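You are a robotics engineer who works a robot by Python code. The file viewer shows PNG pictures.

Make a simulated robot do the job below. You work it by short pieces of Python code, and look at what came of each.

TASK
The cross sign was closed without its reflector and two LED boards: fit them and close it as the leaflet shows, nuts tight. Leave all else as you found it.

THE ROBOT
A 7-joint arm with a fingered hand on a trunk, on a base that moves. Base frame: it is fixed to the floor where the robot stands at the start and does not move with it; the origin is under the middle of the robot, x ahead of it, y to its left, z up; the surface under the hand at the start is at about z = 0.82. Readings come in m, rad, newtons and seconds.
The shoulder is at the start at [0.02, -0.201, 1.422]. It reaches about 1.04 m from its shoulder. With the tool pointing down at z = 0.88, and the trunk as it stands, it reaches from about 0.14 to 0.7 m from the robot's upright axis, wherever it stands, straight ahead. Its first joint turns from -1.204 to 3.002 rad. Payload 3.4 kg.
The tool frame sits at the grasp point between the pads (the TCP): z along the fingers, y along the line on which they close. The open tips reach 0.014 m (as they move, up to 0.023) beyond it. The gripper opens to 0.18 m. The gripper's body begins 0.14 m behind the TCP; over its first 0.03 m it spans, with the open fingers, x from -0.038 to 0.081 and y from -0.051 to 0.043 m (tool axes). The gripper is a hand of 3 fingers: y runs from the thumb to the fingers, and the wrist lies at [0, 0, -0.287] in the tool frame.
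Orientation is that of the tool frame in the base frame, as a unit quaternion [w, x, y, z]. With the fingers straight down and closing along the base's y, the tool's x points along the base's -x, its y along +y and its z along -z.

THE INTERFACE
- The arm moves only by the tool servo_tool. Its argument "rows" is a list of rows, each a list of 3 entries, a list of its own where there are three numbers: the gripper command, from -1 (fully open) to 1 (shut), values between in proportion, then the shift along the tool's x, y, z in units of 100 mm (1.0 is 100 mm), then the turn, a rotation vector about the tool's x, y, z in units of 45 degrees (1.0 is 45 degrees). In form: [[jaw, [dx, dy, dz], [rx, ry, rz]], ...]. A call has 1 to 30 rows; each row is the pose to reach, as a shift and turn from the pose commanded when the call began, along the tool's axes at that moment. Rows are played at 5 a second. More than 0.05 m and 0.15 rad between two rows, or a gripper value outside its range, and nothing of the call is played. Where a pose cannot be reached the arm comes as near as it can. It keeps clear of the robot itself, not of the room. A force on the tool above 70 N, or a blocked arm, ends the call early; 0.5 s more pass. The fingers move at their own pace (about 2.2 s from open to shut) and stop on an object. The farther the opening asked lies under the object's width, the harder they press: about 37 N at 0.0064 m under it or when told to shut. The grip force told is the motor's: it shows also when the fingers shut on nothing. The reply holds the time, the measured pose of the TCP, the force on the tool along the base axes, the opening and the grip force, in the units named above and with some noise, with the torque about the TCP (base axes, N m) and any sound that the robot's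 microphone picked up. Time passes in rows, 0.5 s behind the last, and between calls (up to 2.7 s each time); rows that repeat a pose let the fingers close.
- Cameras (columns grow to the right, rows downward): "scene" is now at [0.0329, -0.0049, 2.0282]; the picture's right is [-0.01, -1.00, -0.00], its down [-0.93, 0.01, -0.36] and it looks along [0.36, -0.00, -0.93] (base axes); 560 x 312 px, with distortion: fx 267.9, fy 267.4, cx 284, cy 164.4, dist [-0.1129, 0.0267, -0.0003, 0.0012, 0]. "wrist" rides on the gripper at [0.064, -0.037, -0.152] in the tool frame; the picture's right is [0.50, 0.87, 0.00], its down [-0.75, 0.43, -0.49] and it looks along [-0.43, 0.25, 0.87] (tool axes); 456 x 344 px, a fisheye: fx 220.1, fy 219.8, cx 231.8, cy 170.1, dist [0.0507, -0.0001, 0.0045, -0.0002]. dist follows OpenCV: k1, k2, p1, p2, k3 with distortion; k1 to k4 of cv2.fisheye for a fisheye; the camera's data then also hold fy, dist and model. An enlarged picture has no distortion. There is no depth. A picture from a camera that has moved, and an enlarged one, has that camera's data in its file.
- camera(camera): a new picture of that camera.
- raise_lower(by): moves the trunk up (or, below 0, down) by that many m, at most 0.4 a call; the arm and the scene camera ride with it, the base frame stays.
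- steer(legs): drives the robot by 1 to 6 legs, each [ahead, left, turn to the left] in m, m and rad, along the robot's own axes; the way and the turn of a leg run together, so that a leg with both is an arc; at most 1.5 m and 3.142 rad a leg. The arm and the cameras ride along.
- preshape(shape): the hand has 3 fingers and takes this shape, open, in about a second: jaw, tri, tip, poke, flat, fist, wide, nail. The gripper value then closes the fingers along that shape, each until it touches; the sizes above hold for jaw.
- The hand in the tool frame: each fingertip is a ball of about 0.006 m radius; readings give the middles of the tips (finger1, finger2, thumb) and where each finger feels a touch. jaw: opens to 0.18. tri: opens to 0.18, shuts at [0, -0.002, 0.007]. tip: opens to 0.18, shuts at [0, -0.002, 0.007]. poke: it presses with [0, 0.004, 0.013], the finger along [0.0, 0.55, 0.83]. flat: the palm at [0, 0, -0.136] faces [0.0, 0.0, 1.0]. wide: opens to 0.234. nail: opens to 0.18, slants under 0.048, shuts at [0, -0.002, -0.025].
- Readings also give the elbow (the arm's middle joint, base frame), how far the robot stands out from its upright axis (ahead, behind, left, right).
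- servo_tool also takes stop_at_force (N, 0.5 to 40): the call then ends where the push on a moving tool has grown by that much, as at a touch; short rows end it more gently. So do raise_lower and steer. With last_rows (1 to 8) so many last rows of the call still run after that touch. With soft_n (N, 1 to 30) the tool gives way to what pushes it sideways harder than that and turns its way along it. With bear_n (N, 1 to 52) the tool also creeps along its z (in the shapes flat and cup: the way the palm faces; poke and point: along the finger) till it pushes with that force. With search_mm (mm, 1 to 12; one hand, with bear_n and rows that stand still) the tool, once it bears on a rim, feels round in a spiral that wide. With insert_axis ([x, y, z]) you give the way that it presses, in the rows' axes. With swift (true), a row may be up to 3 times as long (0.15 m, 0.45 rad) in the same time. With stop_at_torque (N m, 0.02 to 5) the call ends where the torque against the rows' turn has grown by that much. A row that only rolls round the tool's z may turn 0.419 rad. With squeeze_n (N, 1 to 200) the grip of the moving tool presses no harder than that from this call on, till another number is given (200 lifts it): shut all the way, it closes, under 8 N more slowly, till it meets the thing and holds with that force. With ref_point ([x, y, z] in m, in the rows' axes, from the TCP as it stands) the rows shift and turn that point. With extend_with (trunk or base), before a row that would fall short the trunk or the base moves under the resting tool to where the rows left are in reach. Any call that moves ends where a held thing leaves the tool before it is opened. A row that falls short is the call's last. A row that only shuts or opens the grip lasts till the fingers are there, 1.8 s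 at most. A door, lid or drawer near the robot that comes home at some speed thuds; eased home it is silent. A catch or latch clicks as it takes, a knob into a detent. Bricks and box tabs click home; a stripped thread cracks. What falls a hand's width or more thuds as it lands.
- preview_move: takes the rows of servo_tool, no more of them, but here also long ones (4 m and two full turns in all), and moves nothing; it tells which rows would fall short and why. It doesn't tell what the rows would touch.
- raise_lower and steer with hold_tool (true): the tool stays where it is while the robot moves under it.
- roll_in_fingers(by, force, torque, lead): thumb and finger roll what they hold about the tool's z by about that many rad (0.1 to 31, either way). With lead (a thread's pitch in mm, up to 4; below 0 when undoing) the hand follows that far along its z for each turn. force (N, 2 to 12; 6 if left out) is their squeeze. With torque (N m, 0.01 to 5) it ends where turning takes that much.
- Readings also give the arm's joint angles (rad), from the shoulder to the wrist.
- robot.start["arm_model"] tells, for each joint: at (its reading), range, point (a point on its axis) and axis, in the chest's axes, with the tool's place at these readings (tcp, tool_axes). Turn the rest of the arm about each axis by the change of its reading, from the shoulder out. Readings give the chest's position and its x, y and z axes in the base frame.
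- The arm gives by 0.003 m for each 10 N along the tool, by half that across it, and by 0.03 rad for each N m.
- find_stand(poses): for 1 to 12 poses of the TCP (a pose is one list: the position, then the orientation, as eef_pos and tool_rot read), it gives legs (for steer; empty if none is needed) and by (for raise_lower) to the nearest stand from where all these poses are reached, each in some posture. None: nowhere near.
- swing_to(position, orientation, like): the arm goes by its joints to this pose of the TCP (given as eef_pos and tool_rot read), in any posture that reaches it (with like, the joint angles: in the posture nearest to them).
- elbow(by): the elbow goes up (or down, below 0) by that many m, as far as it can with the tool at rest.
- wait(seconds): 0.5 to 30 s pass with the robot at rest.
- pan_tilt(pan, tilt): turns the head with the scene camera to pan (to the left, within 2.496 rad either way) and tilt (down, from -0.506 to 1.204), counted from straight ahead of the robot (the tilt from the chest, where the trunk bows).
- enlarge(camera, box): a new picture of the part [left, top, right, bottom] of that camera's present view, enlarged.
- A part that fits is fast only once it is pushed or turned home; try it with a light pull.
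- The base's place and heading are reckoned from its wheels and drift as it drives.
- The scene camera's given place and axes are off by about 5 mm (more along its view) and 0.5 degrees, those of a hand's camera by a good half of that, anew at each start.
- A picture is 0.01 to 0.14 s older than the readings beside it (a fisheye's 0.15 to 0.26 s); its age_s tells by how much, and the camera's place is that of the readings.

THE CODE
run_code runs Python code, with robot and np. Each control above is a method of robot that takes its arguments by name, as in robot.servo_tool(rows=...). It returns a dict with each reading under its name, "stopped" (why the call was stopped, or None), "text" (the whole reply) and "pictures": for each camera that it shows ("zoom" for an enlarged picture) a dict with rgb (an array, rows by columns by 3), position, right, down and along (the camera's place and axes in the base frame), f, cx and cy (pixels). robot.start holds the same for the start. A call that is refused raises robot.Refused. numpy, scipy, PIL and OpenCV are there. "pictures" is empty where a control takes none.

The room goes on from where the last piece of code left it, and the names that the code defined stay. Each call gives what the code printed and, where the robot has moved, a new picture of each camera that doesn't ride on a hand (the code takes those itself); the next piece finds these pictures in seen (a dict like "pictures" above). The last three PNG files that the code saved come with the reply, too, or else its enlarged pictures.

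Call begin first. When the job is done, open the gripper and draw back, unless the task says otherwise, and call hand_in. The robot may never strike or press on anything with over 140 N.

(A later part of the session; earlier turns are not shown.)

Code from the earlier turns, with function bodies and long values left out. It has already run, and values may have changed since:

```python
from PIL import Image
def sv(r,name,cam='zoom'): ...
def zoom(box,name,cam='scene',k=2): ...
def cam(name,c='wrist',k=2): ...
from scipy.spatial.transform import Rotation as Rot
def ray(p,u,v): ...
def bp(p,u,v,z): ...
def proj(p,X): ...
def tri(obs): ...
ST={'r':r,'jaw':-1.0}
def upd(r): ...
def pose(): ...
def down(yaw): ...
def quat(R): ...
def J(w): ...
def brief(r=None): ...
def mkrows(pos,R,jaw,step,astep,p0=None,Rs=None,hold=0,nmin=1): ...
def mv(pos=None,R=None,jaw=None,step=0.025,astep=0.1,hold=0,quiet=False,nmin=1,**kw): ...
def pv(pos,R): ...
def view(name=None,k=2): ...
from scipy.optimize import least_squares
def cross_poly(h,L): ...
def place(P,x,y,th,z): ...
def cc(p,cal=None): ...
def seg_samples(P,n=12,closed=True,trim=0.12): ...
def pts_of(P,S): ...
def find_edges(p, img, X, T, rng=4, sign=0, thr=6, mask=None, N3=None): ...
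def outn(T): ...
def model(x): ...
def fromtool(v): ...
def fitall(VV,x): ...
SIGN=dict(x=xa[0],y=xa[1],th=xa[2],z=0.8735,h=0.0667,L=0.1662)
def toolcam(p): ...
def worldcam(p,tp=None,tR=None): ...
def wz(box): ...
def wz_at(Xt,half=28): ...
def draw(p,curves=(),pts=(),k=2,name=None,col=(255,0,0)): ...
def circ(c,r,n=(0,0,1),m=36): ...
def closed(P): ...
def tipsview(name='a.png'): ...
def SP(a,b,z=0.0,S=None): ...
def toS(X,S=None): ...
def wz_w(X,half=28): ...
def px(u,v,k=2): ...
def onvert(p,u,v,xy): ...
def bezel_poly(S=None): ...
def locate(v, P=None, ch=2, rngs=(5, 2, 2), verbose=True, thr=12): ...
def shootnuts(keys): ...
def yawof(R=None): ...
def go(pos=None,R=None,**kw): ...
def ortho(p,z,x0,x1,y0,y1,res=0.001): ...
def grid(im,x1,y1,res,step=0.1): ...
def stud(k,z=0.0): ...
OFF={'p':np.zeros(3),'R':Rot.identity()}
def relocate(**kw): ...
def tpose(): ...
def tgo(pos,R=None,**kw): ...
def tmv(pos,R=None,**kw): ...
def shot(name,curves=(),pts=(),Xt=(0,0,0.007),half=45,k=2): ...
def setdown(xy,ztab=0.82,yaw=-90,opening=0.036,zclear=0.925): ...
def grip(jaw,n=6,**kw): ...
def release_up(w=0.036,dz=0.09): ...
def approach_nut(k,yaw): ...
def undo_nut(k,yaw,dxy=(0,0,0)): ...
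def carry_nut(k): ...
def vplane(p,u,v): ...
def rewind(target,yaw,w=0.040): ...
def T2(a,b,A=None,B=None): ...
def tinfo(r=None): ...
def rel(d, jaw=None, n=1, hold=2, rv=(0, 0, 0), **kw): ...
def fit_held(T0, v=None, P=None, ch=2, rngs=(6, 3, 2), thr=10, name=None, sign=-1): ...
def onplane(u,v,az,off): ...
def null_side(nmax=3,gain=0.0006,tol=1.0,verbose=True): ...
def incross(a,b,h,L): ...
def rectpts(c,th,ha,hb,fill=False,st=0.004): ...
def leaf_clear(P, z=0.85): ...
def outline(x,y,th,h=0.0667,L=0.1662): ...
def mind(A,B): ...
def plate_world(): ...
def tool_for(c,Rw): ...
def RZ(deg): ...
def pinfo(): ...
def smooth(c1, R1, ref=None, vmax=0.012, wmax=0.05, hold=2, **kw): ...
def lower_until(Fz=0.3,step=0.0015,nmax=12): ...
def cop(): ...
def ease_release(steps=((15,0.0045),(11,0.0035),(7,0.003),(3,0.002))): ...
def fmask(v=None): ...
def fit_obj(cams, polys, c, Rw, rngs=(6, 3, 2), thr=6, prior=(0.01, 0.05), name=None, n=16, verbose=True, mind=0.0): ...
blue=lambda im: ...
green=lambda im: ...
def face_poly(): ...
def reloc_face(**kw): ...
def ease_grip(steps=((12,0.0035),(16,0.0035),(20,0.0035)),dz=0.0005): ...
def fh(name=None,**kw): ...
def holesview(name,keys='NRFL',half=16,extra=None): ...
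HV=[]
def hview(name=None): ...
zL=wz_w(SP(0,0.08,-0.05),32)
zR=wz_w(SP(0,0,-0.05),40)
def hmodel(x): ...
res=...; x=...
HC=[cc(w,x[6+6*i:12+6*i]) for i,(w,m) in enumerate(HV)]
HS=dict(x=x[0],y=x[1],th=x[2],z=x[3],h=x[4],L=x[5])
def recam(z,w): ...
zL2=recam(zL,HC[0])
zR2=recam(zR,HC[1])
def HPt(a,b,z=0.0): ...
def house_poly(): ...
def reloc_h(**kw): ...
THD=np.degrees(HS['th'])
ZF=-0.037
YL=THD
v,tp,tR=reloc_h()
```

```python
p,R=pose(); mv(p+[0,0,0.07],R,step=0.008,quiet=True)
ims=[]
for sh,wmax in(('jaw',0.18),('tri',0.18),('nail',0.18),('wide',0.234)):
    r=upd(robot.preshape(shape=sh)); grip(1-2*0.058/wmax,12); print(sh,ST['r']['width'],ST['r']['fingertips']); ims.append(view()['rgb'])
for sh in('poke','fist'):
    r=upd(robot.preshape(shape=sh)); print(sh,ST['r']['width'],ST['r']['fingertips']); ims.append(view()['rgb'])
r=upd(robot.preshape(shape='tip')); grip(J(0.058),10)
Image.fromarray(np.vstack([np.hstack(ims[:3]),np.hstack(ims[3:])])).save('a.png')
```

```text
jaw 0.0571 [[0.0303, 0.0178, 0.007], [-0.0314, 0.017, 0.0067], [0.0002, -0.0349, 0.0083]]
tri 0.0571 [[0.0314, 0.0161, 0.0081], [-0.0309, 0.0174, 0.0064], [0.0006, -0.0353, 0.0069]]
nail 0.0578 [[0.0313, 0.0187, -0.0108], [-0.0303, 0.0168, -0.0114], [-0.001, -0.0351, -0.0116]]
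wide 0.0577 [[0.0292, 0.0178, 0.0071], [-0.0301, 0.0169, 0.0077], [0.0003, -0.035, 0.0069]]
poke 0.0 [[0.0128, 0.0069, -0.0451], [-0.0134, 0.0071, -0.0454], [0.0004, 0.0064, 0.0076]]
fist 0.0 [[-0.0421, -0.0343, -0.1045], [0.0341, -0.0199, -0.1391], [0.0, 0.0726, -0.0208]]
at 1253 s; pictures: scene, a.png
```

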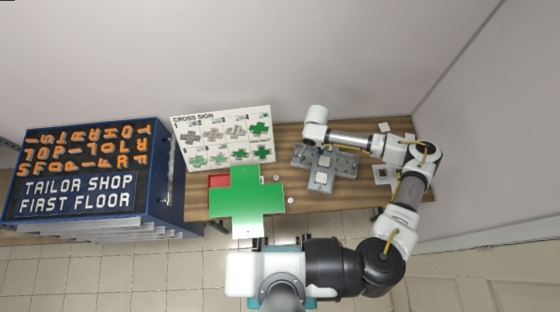

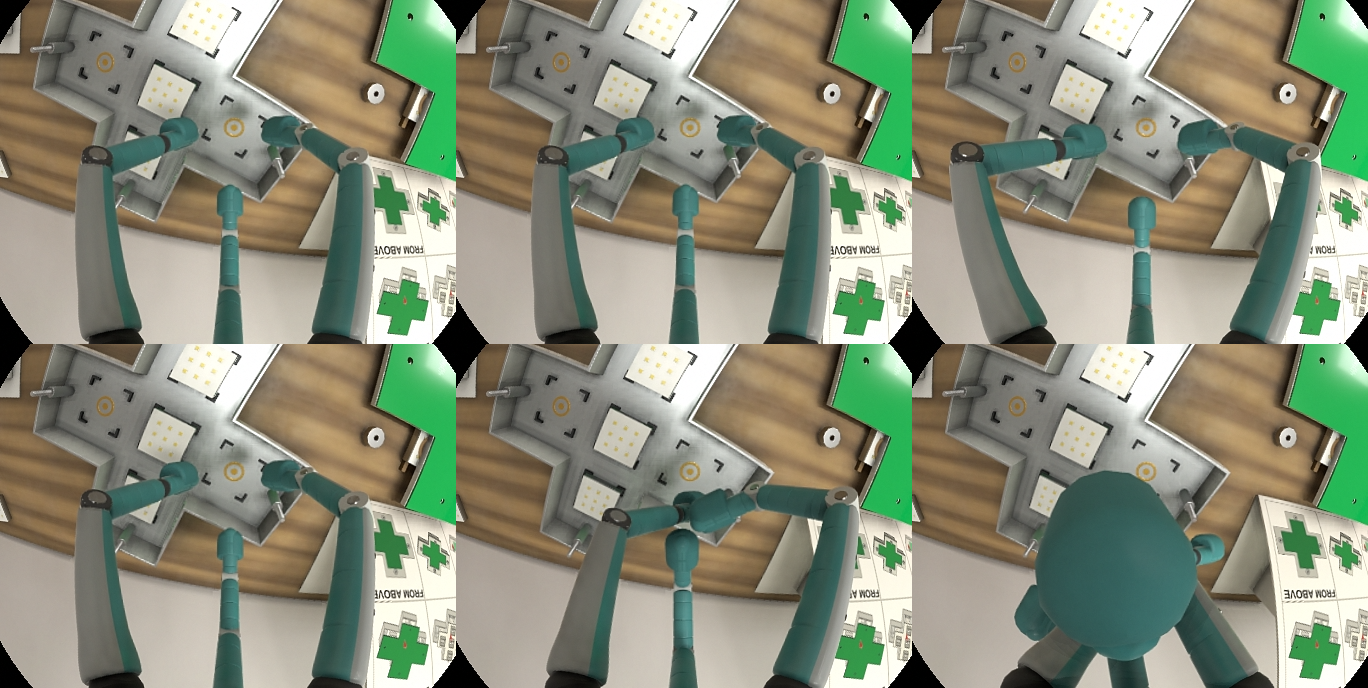

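```python
go([0.47,0.20,0.94],down(-60),quiet=True,it=0); brief()
r=upd(robot.steer(legs=[[0,-0.09,0],[0.07,0,0]])); brief(); print(r['robot x, y, heading'])
def yminrob(): r=ST['r']; return r['robot x, y, heading'][1]-r['stands out'][3]
print('ymin',yminrob())
go([0.50,0.14,0.94],down(-120),quiet=True,jaw=-1); v,tp,tR=reloc_h(rngs=(10,5,2,2)); draw(worldcam(v,tp,tR),[closed(house_poly())],name='a.png'); print('ymin',yminrob())
```

```text
t 1255.5 pos [0.4704 0.1996 0.9398] ypr [-60.2   0.1   0.1] F [-0.2, -0.5, 0.8] T [0.01, 0.01, 0.0] w 0.0581 gf 0.1 stop None
   q [1.173, 0.906, -1.6, 1.981, 1.201, -1.363, 0.593] elbow [0.229, -0.0625, 1.3125] out [0.574, 0.27, 0.262, 0.561]
   > joints allow a turn about the tool's z of: [2.443, -3.665]
t 1258.1 pos [0.5402 0.0776 0.9348] ypr [-60.8   0.    0.8] F [-0.5, -1.0, 0.3] T [0.17, -0.02, -0.04] w 0.0581 gf 0.0 stop None
   q [1.169, 0.925, -1.599, 1.977, 1.203, -1.351, 0.579] elbow [0.2934, -0.1667, 1.3166] out [0.574, 0.285, 0.271, 0.581]
[0.0388, 0.3246, -0.005]
ymin -0.25639999999999996
far off
locate n 125 med res 0.08 true-read [-0.8679 15.6937  0.5421] rot [-0.56 -0.2   0.21]
ymin -0.23170000000000007
at 1262 s; pictures: scene, a.png
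```

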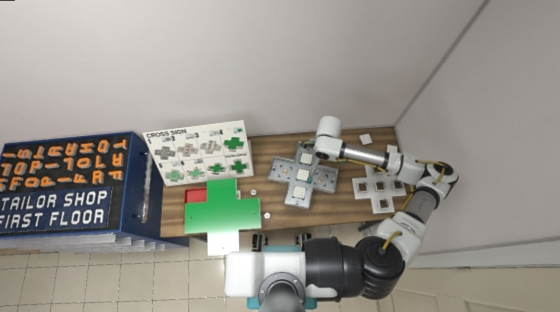

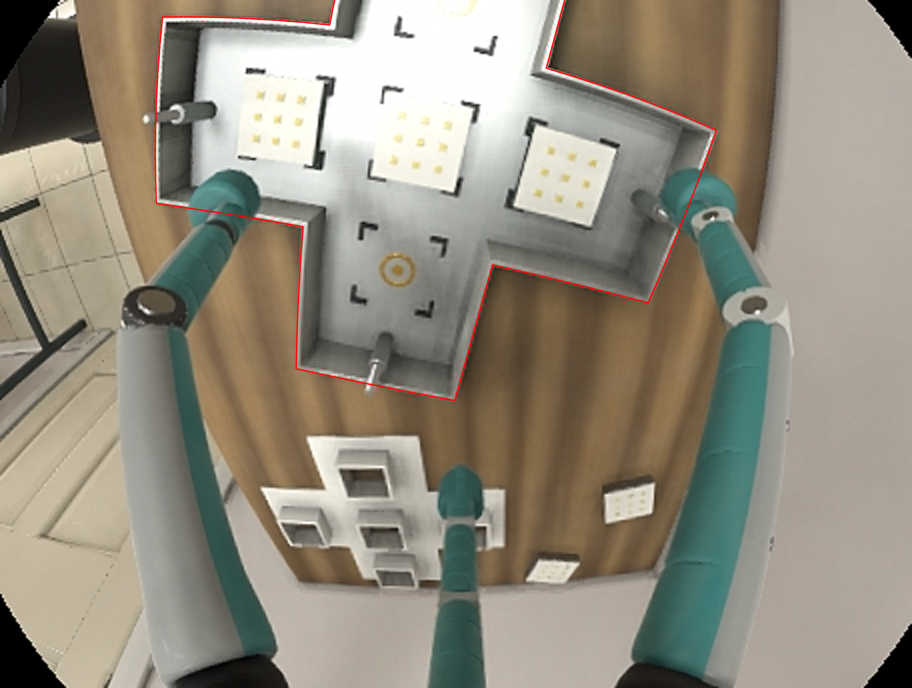

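```python
for i in range(3):
    r=upd(robot.wait(seconds=1)); print(r['eef_pos'],r['chest position'],r['robot x, y, heading'])
v,tp,tR=reloc_h(rngs=(10,5,2,2)); brief(); print('ymin',yminrob())
```

```text
[0.499, 0.1478, 0.9419] [0.0427, 0.3066, 1.419] [0.04, 0.3225, -0.011]
[0.4995, 0.1546, 0.9435] [0.0432, 0.3139, 1.4201] [0.0411, 0.323, -0.004]
[0.5001, 0.1594, 0.9435] [0.0425, 0.3204, 1.4193] [0.0366, 0.3278, -0.005]
locate n 124 med res 0.08 true-read [-2.1223  6.8358  1.5609] rot [-0.28 -0.08 -0.02]
t 1265.1 pos [0.5004 0.1521 0.9418] ypr [-120.     0.3   -0.8] F [0.4, 0.2, 0.0] T [0.01, -0.01, 0.02] w 0.18 gf 0.0 stop None
   q [1.051, 0.838, -1.503, 2.1, 1.105, -1.492, 1.792] elbow [0.3028, -0.1452, 1.2794] out [0.553, 0.284, 0.271, 0.543]
   > mean force: [0.08, -0.23, -0.33]
ymin -0.22190000000000004
at 1265 s; pictures: scene
```

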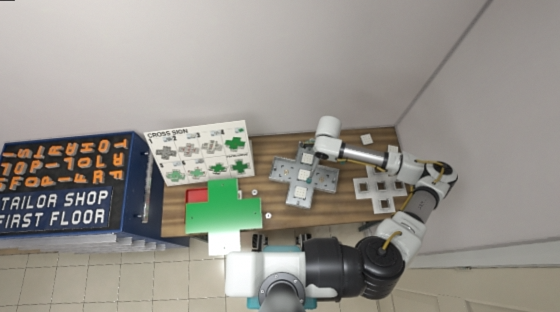

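```python
r=upd(robot.wait(seconds=10))
for i in range(8):
    r=upd(robot.wait(seconds=0.5)); print(r['clock'],r['eef_pos'],r['chest position'],r['robot x, y, heading'],r['chest axes'][2])
```

```text
1275.6 [0.4999, 0.1556, 0.943] [0.0428, 0.319, 1.42] [0.0426, 0.3247, -0.007] [0.0026, -0.0042, 1.0]
1276.2 [0.4999, 0.1556, 0.943] [0.0428, 0.319, 1.42] [0.0426, 0.3247, -0.007] [0.0026, -0.0042, 1.0]
1276.7 [0.4999, 0.1556, 0.943] [0.0428, 0.319, 1.42] [0.0426, 0.3247, -0.007] [0.0026, -0.0042, 1.0]
1277.2 [0.4999, 0.1556, 0.943] [0.0428, 0.319, 1.42] [0.0426, 0.3247, -0.007] [0.0026, -0.0042, 1.0]
1277.7 [0.4999, 0.1556, 0.943] [0.0428, 0.319, 1.42] [0.0426, 0.3247, -0.007] [0.0026, -0.0042, 1.0]
1278.2 [0.4999, 0.1556, 0.943] [0.0428, 0.319, 1.42] [0.0426, 0.3247, -0.007] [0.0026, -0.0042, 1.0]
1278.7 [0.4999, 0.1556, 0.943] [0.0428, 0.319, 1.42] [0.0426, 0.3247, -0.007] [0.0026, -0.0042, 1.0]
1279.2 [0.4999, 0.1556, 0.943] [0.0428, 0.319, 1.42] [0.0426, 0.3247, -0.007] [0.0026, -0.0042, 1.0]
at 1279 s; pictures: scene
```

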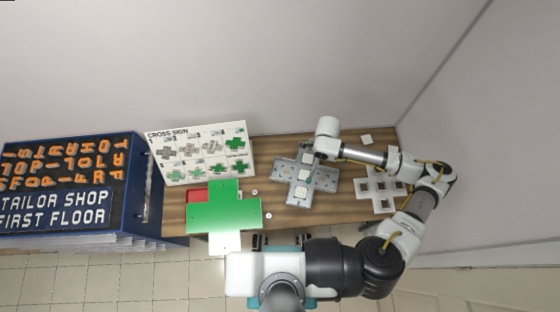

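```python
v,tp,tR=reloc_h(rngs=(10,5,2,2))
def safe_go(pos,R,lim=-0.275,seg=0.06,**kw):
    # in short pieces, keeping the elbow off the right wall
    p0,Rs=pose(); pos=np.array(pos,float); rv=(R*Rs.inv()).as_rotvec()
    n=int(max(1,np.ceil(np.linalg.norm(pos-p0)/seg),np.ceil(np.linalg.norm(rv)/0.7)))
    for i in range(n):
        s=(i+1)/n; r=mv(p0+(pos-p0)*s,Rot.from_rotvec(rv*s)*Rs,quiet=True,step=0.02,**kw)
        e=r['elbow']
        if r['stopped']: return r
        if e[1]-0.085<lim+0.015:
            r=upd(robot.elbow(by=-0.05)); print('elbow lowered',e,r['elbow'])
            if r['elbow'][1]-0.085<lim: raise RuntimeError('elbow near wall')
    r=go(pos,R,quiet=True); print('at',r['eef_pos'],'elbow',r['elbow'],'ymin',round(yminrob(),3),'xmax',round(r['robot x, y, heading'][0]+r['stands out'][0],3),'q',r['joint angles']); return r
grip(J(0.075),6)
safe_go([0.58,-0.08,0.92],down(-90))
BV=[hview('a.png')]
```

```text
locate n 123 med res 0.07 true-read [-1.6421  3.2174  0.2841] rot [-0.02  0.01 -0.03]
elbow lowered [0.2705, -0.1782, 1.3036] [0.2542, -0.1717, 1.2613]
elbow lowered [0.2457, -0.1786, 1.2717] [0.2276, -0.1602, 1.2191]
elbow lowered [0.2282, -0.1761, 1.2432] [0.2161, -0.1462, 1.1875]
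at [0.581, -0.0786, 0.9196] elbow [0.218, -0.1425, 1.1906] ymin -0.234 xmax 0.635 q [0.517, 0.81, -0.581, 1.651, 0.929, -1.681, 0.45]
at 1294 s; pictures: scene, a.png
```

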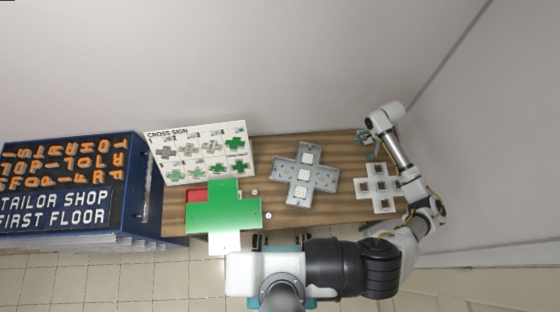

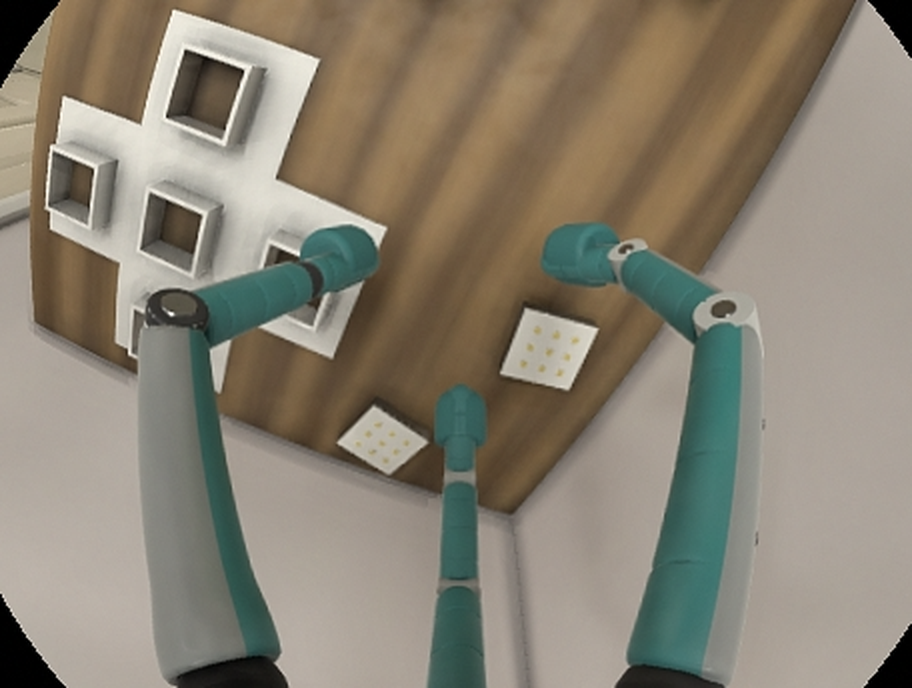

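```python
w=BV[0][0]
c1=bp(w,*px(550,351),0.832); c2=bp(w,*px(383,440),0.832); print(c1,c2)
z1=wz_w(c1,32); draw(z1,name='a.png'); z2=wz_w(c2,32); draw(z2,name='b.png')
print('edges',[bp(w,*px(u,v),0.8215)[:2] for u,v in((34,321),(250,421),(400,479),(513,513),(620,393),(780,130))])
```

```text
[ 0.6631 -0.1073  0.832 ] [ 0.6017 -0.2303  0.832 ]
edges [array([ 0.2811, -0.3009]), array([ 0.5037, -0.2808]), array([ 0.6339, -0.2733]), array([ 0.74  , -0.2647]), array([ 0.7351, -0.1149]), array([0.7095, 0.0929])]
at 1294 s; pictures: a.png, b.png
```

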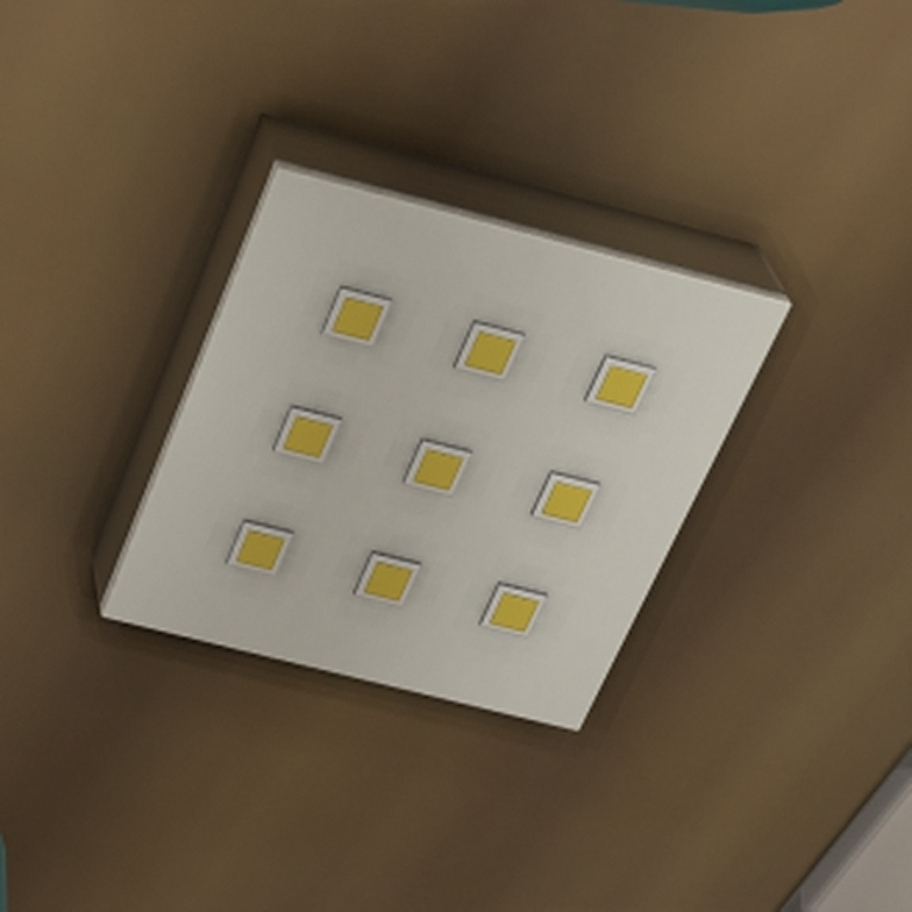

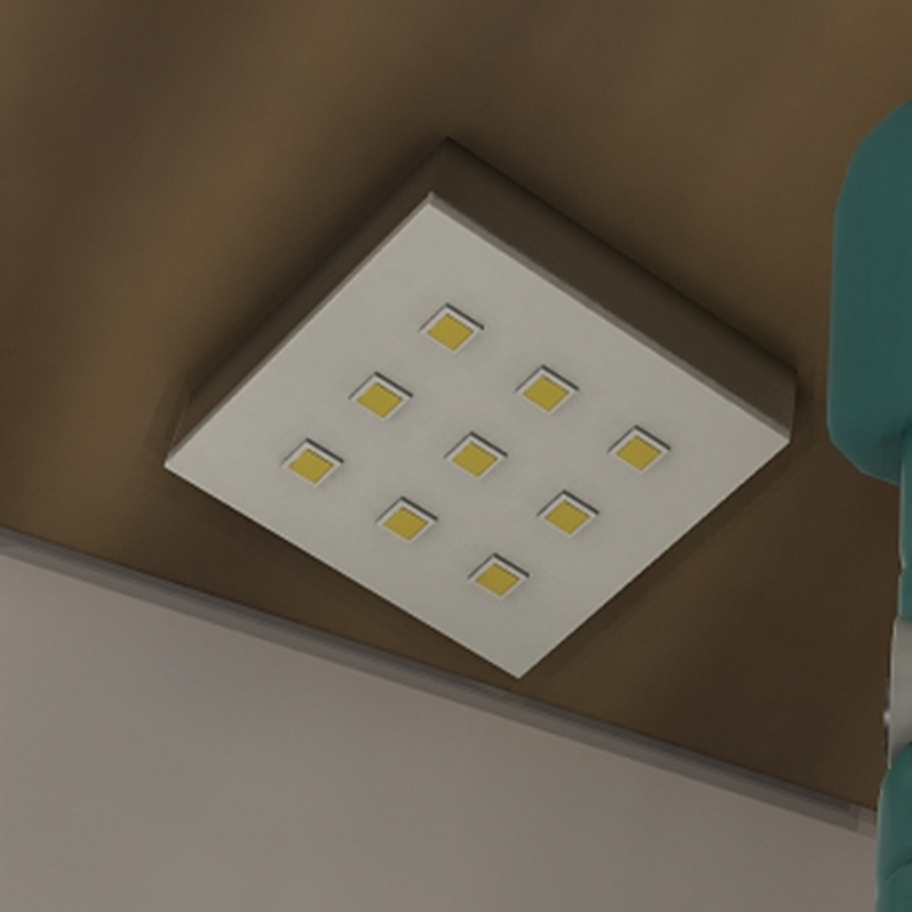

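```python
from scipy import ndimage as ndi
def led_pts(z,amin=60):
    im=z['rgb'].astype(float); y=np.minimum(im[...,0],im[...,1])-im[...,2]; br=im[...,1]
    m=(y>0.42*br)&(y>45)&(np.abs(im[...,0]-im[...,1])<0.2*br)
    if m.sum()<9*amin: m=(y>0.25*br)&(y>35)&(np.abs(im[...,0]-im[...,1])<0.16*br)
    m=ndi.binary_opening(m,iterations=2); lab,n=ndi.label(m); o=[]
    for i in range(1,n+1):
        yy,xx=np.nonzero(lab==i)
        if amin<len(yy)<1500: o.append((xx.mean(),yy.mean()))
    return np.array(o)
for z,top,bot in((z1,[(275,165),(792,302),(579,730),(101,614)],[(263,116),(757,244)]),(z2,[(431,199),(790,440),(520,678),(165,464)],[(448,137),(796,372)])):
    Tp=np.array([bp(z,*px(*q),0.832) for q in top]); print('sides',np.linalg.norm(Tp-np.roll(Tp,1,0),axis=1),'c',Tp.mean(0),'ang',np.degrees(np.arctan2(*(Tp[1]-Tp[0])[1::-1])))
    print('thick',[0.832-onvert(z,*px(*q),Tp[i])[2] for i,q in enumerate(bot)])
    L=led_pts(z); P=np.array([bp(z,*q,0.833) for q in L]); print(len(L),P.mean(0),np.sort(np.linalg.norm(P-P.mean(0),axis=1)))
```

```text
sides [0.0493 0.0496 0.0494 0.0494] c [ 0.6633 -0.1083  0.832 ] ang 13.7368758397773
thick [np.float64(0.010256713899002068), np.float64(0.01166226719575536)]
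9 [ 0.6634 -0.1084  0.833 ] [0.     0.0128 0.0128 0.0129 0.0129 0.0182 0.0182 0.0182 0.0182]
sides [0.0497 0.0494 0.0494 0.0495] c [ 0.6028 -0.2332  0.832 ] ang -12.963343553103641
thick [np.float64(0.01070616994880369), np.float64(0.011100427565426285)]
9 [ 0.6027 -0.2334  0.833 ] [0.     0.0129 0.0129 0.0129 0.0129 0.0182 0.0182 0.0182 0.0182]
at 1294 s; pictures: none, as the robot has not moved
```

```python
LP=0.013; LEDS=np.array([(i*LP,j*LP,0.001) for i in(-1,0,1) for j in(-1,0,1)]); SQ=np.array([(1,-1,0),(1,1,0),(-1,1,0),(-1,-1,0)])*0.025
def board_tool(t,R,name=None,half=48,tiltw=30,verbose=True):
    z=toolcam(wz_at(t,half)); L=led_pts(z,40); R0_=R
    # coarse shift from the middle of the blobs
    uv=proj(z,R.apply(LEDS)+t); near=L[np.linalg.norm(L-uv[4],axis=1)<np.linalg.norm(uv[0]-uv[4])*1.7]
    sh=near.mean(0)-uv.mean(0) if len(near)==9 else np.zeros(2)
    for it in range(3):
        uv=proj(z,R.apply(LEDS)+t)+(sh if it==0 else 0); d=np.linalg.norm(uv[:,None]-L[None],axis=2); j=d.argmin(1); ok=d.min(1)<np.linalg.norm(uv[1]-uv[4])*0.4
        f=lambda x:np.r_[(proj(z,(Rot.from_rotvec(x[3:])*R).apply(LEDS[ok])+t+x[:3])-L[j[ok]]).ravel(),(Rot.from_rotvec(x[3:])*R*R0_.inv()).as_rotvec()[:2]*tiltw]
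        s=least_squares(f,np.zeros(6),x_scale=1e-3); t=t+s.x[:3]; R=Rot.from_rotvec(s.x[3:])*R
    nrm=R.apply([0,0,-1]); ax=R.apply([1,0,0])
    if verbose: print('board n',ok.sum(),'rms',np.sqrt(np.mean(s.fun[:-2]**2)).round(2),'t',t,'tilt',np.degrees(nrm[:2]).round(2),'ang',np.degrees(np.arctan2(ax[1],ax[0])).round(2))
    if name: draw(z,[closed(R.apply(SQ)+t)],name=name)
    return t,R
def board_world(c,ang,name=None,**kw):
    upd(robot.wait(seconds=0.5)); p,R=pose(); t,Rb=board_tool(R.inv().apply(np.array(c)-p),R.inv()*RZ(ang),name,tiltw=300,**kw)
    c=p+R.apply(t); ang=(R*Rb).as_euler('zyx',degrees=True)[0]; print('  world',c,round(ang,2)); return c,ang,t
B1=(np.array([0.6633,-0.1083,0.8315]),13.7)
def yv(ang): return np.array([np.cos(np.radians(ang)),np.sin(np.radians(ang)),0])
grip(J(0.072),3)
safe_go(B1[0]-yv(B1[1])*0.004+[0,0,0.04],down(B1[1]-90))
c,ang,t=board_world(*B1,name='a.png'); view('b.png');
```

```text
at [0.6606, -0.1083, 0.8706] elbow [0.2921, -0.0934, 1.1994] ymin -0.181 xmax 0.728 q [0.745, 0.651, -0.731, 1.15, 0.894, -1.518, -0.005]
board n 9 rms 0.07 t [-0.0013  0.0042  0.0411] tilt [ 0.18 -0.14] ang 89.92
  world [ 0.6651 -0.1088  0.8295] 13.64
at 1300 s; pictures: scene, a.png, b.png
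```

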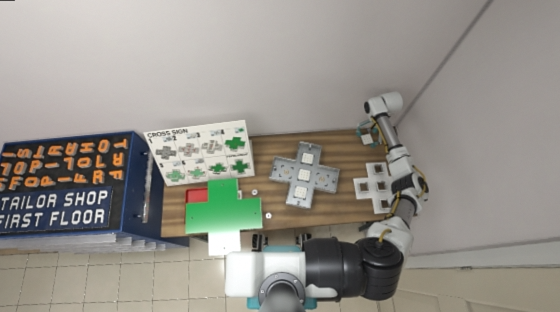

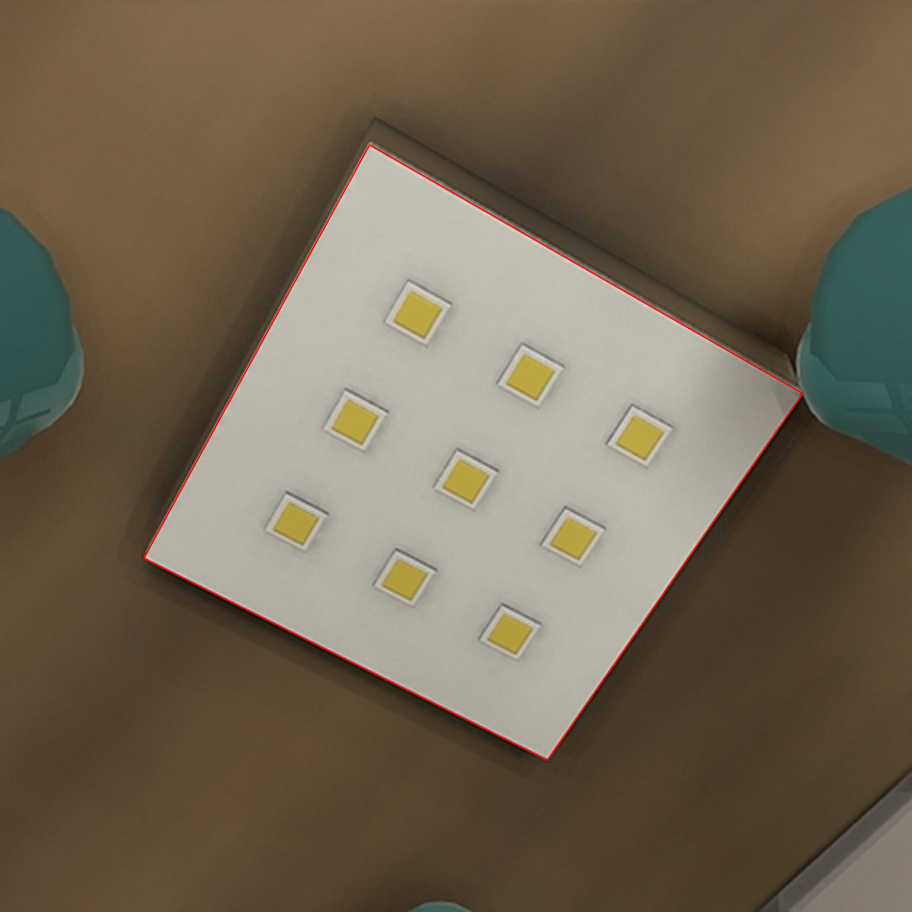

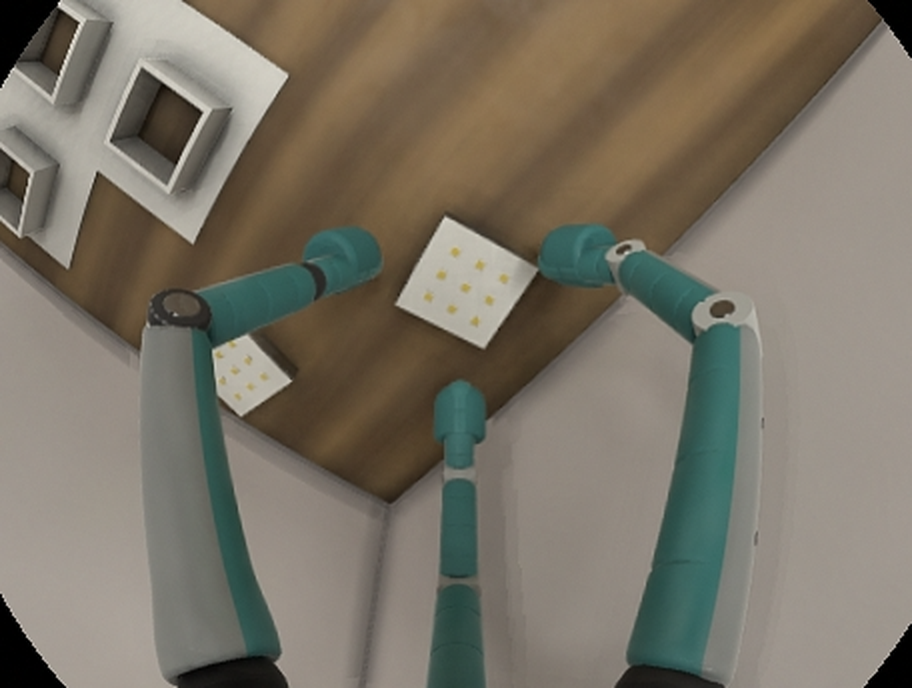

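```python
B1=(c,ang)
tgt=c-yv(ang)*0.0052
r=go(tgt+[0,0,0.012],down(ang-90),step=0.006,stop_at_force=4,quiet=True)
c,ang,t=board_world(*B1)
r=mv(c-yv(ang)*0.0052+[0,0,-0.002],down(ang-90),step=0.001,stop_at_force=2.5); tinfo()
c,ang,t=board_world(*B1,name='a.png')
```

```text
board n 9 rms 0.06 t [-0.0001  0.0051  0.0119] tilt [-0.07 -0.09] ang 89.98
  world [ 0.6642 -0.1098  0.8284] 13.58
t 1306.5 pos [ 0.6594 -0.1094  0.8344] ypr [-76.4  -0.1  -0.1] F [0.9, -0.4, 0.2] T [0.0, -0.04, -0.05] w 0.072 gf 0.0 stop stopped in row 10: the force on the tool changed by as much as was asked; the commanded pose now lies on the row's line, as far along as the tool got
   q [0.74, 0.609, -0.747, 1.044, 0.88, -1.442, -0.049] elbow [0.2951, -0.0799, 1.1892] out [0.685, 0.284, 0.271, 0.494]
   > joints allow a turn about the tool's z of: [3.491, -2.967]
   > stopped in row 10: the force on the tool changed by as much as was asked; the commanded pose now lies on the row's line, as far along as the tool got
w 0.072 gf 0.0 F [0.9, -0.4, 0.2] T [0.0, -0.04, -0.05] 
  tips [[0.0362, 0.0211, 0.0074], [-0.0371, 0.0222, 0.0074], [0.0002, -0.0419, 0.0072]] 
  touch None stopped in row 10: the force on the tool changed by as much as was asked; the commanded pose now lies on the row's line, as far along as the tool got
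board n 9 rms 0.07 t [0.0001 0.0054 0.005 ] tilt [-0.07 -0.09] ang 89.94
  world [ 0.6649 -0.1082  0.8294] 13.62
at 1307 s; pictures: scene, a.png
```

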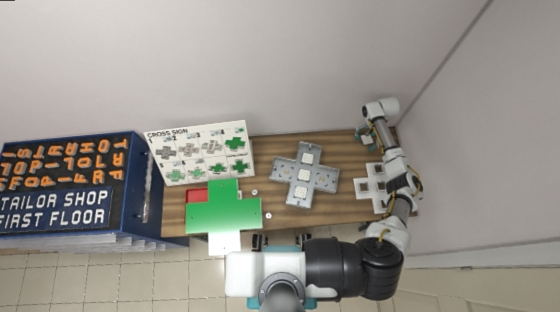

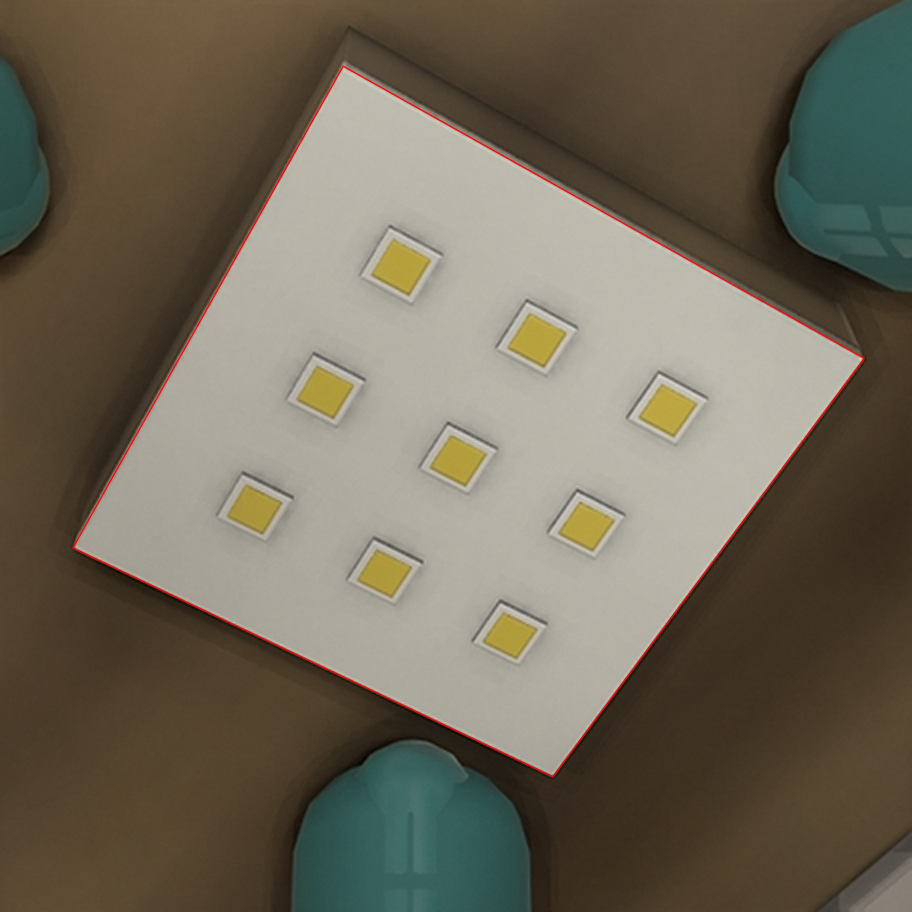

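```python
r=rel([0,0,0.0012],hold=3); c,ang,t=board_world(*B1)
r=grip(J(0.05),5,squeeze_n=10); tinfo()
r=grip(1.0,5,squeeze_n=10); tinfo()
HB=board_tool(t,Rot.from_matrix([[0,1,0],[1,0,0],[0,0,-1.]]))
r=rel([-0.004,0,0.012],n=6,hold=3); tinfo()
HB=board_tool(*HB,name='a.png')
```

```text
board n 9 rms 0.06 t [0.     0.0055 0.006 ] tilt [ 0.09 -0.06] ang 89.93
  world [ 0.665  -0.1091  0.8298] 13.62
w 0.052 gf 8.0 F [0.05, 0.28, -0.07] T [-0.01, 0.0, 0.0] 
  tips [[0.0283, 0.0143, 0.0076], [-0.0293, 0.0147, 0.0073], [0.0, -0.0279, 0.0067]] 
  touch [[0.0252, 0.0142, 0.0063], [-0.0253, 0.0148, 0.0068], [0.0005, -0.0238, 0.0061]] None
w 0.0515 gf 9.4 F [-0.04, 0.02, 0.03] T [0.01, 0.01, 0.04] 
  tips [[0.0283, 0.0143, 0.0076], [-0.0293, 0.0147, 0.0073], [-0.0006, -0.0269, 0.0049]] 
  touch [[0.0248, 0.0139, 0.0068], [-0.0248, 0.0154, 0.0071], [-0.0001, -0.023, 0.0049]] None
board n 9 rms 0.07 t [-0.0005  0.0033  0.0053] tilt [-0.22 -0.4 ] ang 89.51
w 0.0511 gf 10.6 F [0.11, -0.07, -0.3] T [-0.02, 0.02, 0.0] 
  tips [[0.0277, 0.0154, 0.0063], [-0.0293, 0.0147, 0.0073], [-0.0006, -0.0269, 0.0049]] 
  touch [[0.0245, 0.0147, 0.0072], [-0.0253, 0.0145, 0.007], [0.0002, -0.0225, 0.0059]] None
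board n 9 rms 0.05 t [-0.0007  0.0036  0.0056] tilt [-0.09 -0.36] ang 89.66
at 1314 s; pictures: scene, a.png
```

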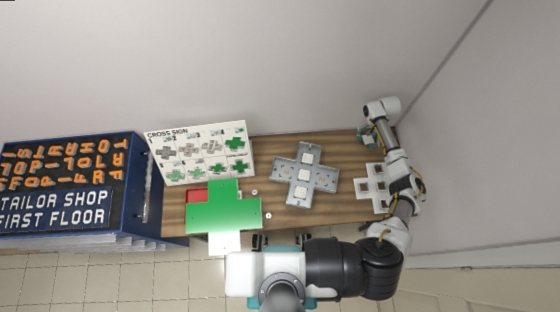

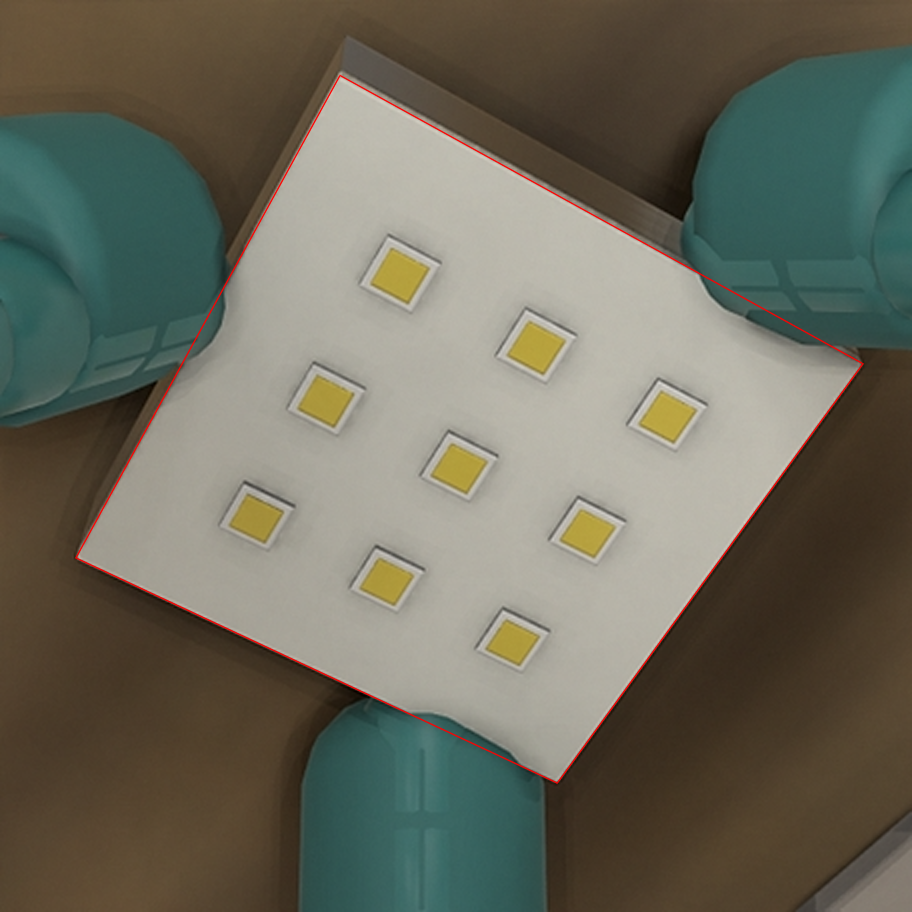

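```python
p,R=pose()
safe_go([0.63,-0.09,0.89],R); safe_go([0.58,0.0,0.925],R)
def seat_pose(side,h):  # board top centre, h = gap under the board
    return HPt(0,0.0865*side,ZF+0.011+h), RZ(THD+90*side)
def board_to(side,h,it=2,verbose=True,dxy=(0,0),**kw):
    c,Rw=seat_pose(side,h); c=c+HPt(*dxy)-HPt(0,0); Rt=Rw*HB[1].inv(); return tmv(c-Rt.apply(HB[0]),Rt,hold=2,quiet=True,**kw)
def board_err(side,name=None):
    global HB
    v,tp,tR=reloc_h(); HB=board_tool(*HB,name=name,verbose=False)
    c=tp+tR.apply(HB[0]); e=toS(c,HS)-[0,0.0865*side,ZF+0.011]; a=(tR*HB[1]*RZ(-THD-90*side)).as_rotvec()
    print('board vs seat mm',(e*1000).round(2),'rot deg',np.degrees(a).round(2),'in tool',HB[0]); return e,a
c,Rw=seat_pose(1,0.085); Rt=Rw*HB[1].inv()
safe_go(c-Rt.apply(HB[0])-OFF['p'],Rt); e,a=board_err(1)
board_to(1,0.04); e,a=board_err(1)
board_to(1,0.018,step=0.006); e,a=board_err(1)
def seatshot(name,side):
    c,Rw=seat_pose(side,-0.007); S=SQ*(0.02565/0.025)
    tp,tR=tpose(); bb=tp+tR.apply(HB[1].apply(SQ-[0,0,0.011])+HB[0])
    return shot(name,[closed(Rw.apply(S)+c),(closed(bb),(0,0,255))],Xt=HB[0]+[0,0,0.012],half=62)
seatshot('a.png',1);
```

```text
at [0.6305, -0.0894, 0.889] elbow [0.2596, -0.1151, 1.1919] ymin -0.203 xmax 0.695 q [0.651, 0.716, -0.677, 1.377, 0.899, -1.595, 0.099]
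at [0.581, 0.0004, 0.9244] elbow [0.2363, -0.1176, 1.1724] ymin -0.209 xmax 0.646 q [0.545, 0.724, -0.653, 1.742, 0.883, -1.749, 0.361]
at [0.4936, 0.2953, 0.9254] elbow [0.3011, -0.0098, 1.1522] ymin -0.086 xmax 0.573 q [0.71, 0.426, -1.164, 1.969, 0.84, -1.815, -0.059]
locate n 82 med res 0.08 true-read [-0.2147  1.8389  0.5112] rot [0.03 0.01 0.22]
board vs seat mm [ 1.21  0.78 84.6 ] rot deg [0.49 0.24 0.1 ] in tool [-0.0008  0.0043  0.0059]
locate n 93 med res 0.15 true-read [ 0.3933  2.7244 -0.7846] rot [ 0.02 -0.01  0.12]
board vs seat mm [-0.25  0.49 39.76] rot deg [ 0.11 -0.22  0.19] in tool [-0.0009  0.0043  0.006 ]
locate n 79 med res 0.13 true-read [-0.0687  2.0288  0.5165] rot [-0.04  0.22  0.11]
board vs seat mm [ 1.04 -0.23 18.57] rot deg [0.06 0.11 0.16] in tool [-0.0009  0.0044  0.006 ]
at 1335 s; pictures: scene, a.png
```

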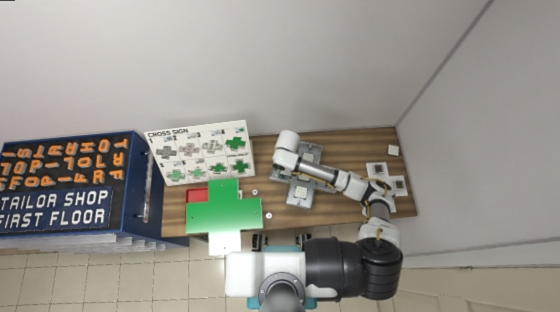

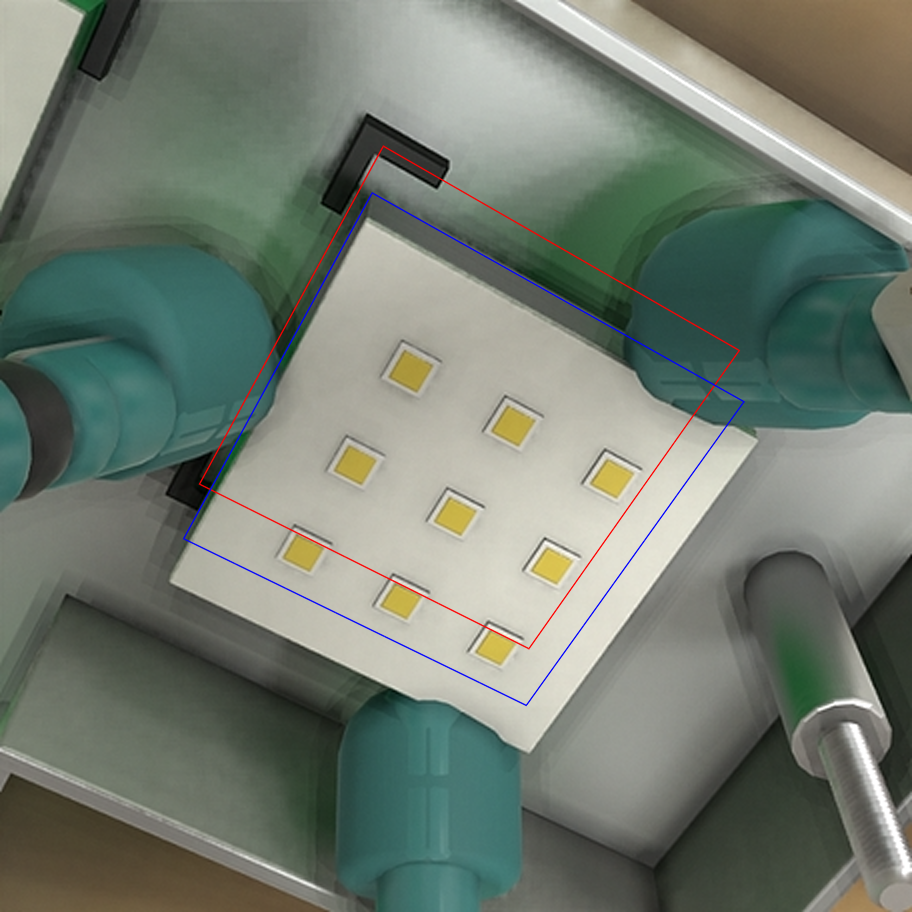

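```python
r=board_to(1,0.0075,step=0.003,dxy=(0.0008,-0.0002),stop_at_force=3); tinfo(); e,a=board_err(1)
def cornershot(name,side,sa,sb,half=20):
    c,Rw=seat_pose(side,-0.007); S=SQ*(0.02565/0.025); tp,tR=tpose(); bb=tp+tR.apply(HB[1].apply(SQ-[0,0,0.011])+HB[0])
    X=HPt(0.025*sa,0.0865*side+0.025*sb,ZF+0.004); bv=bb.copy(); bv[:,2]=c[2]
    return shot(name,[closed(Rw.apply(S)+c),(closed(bb),(0,0,255)),(closed(bv),(0,255,0))],Xt=tR.inv().apply(X-tp),half=half)
zc1=cornershot('a.png',1,-1,-1); zc2=cornershot('b.png',1,1,-1)
```

```text
w 0.0501 gf 10.4 F [0.19, -0.31, -0.08] T [0.02, -0.03, 0.02] 
  tips [[0.0282, 0.0149, 0.007], [-0.0289, 0.0156, 0.0075], [0.0004, -0.0271, 0.0055]] 
  touch [[0.0233, 0.0148, 0.0069], [-0.0256, 0.0155, 0.0076], [0.0, -0.0218, 0.0061]] None
locate n 70 med res 0.13 true-read [-0.0355  3.5502  0.7975] rot [ 0.06 -0.04  0.08]
board vs seat mm [ 0.12 -0.41  7.56] rot deg [ 0.13 -0.15  0.15] in tool [-0.0009  0.0044  0.006 ]
at 1337 s; pictures: scene, a.png, b.png
```

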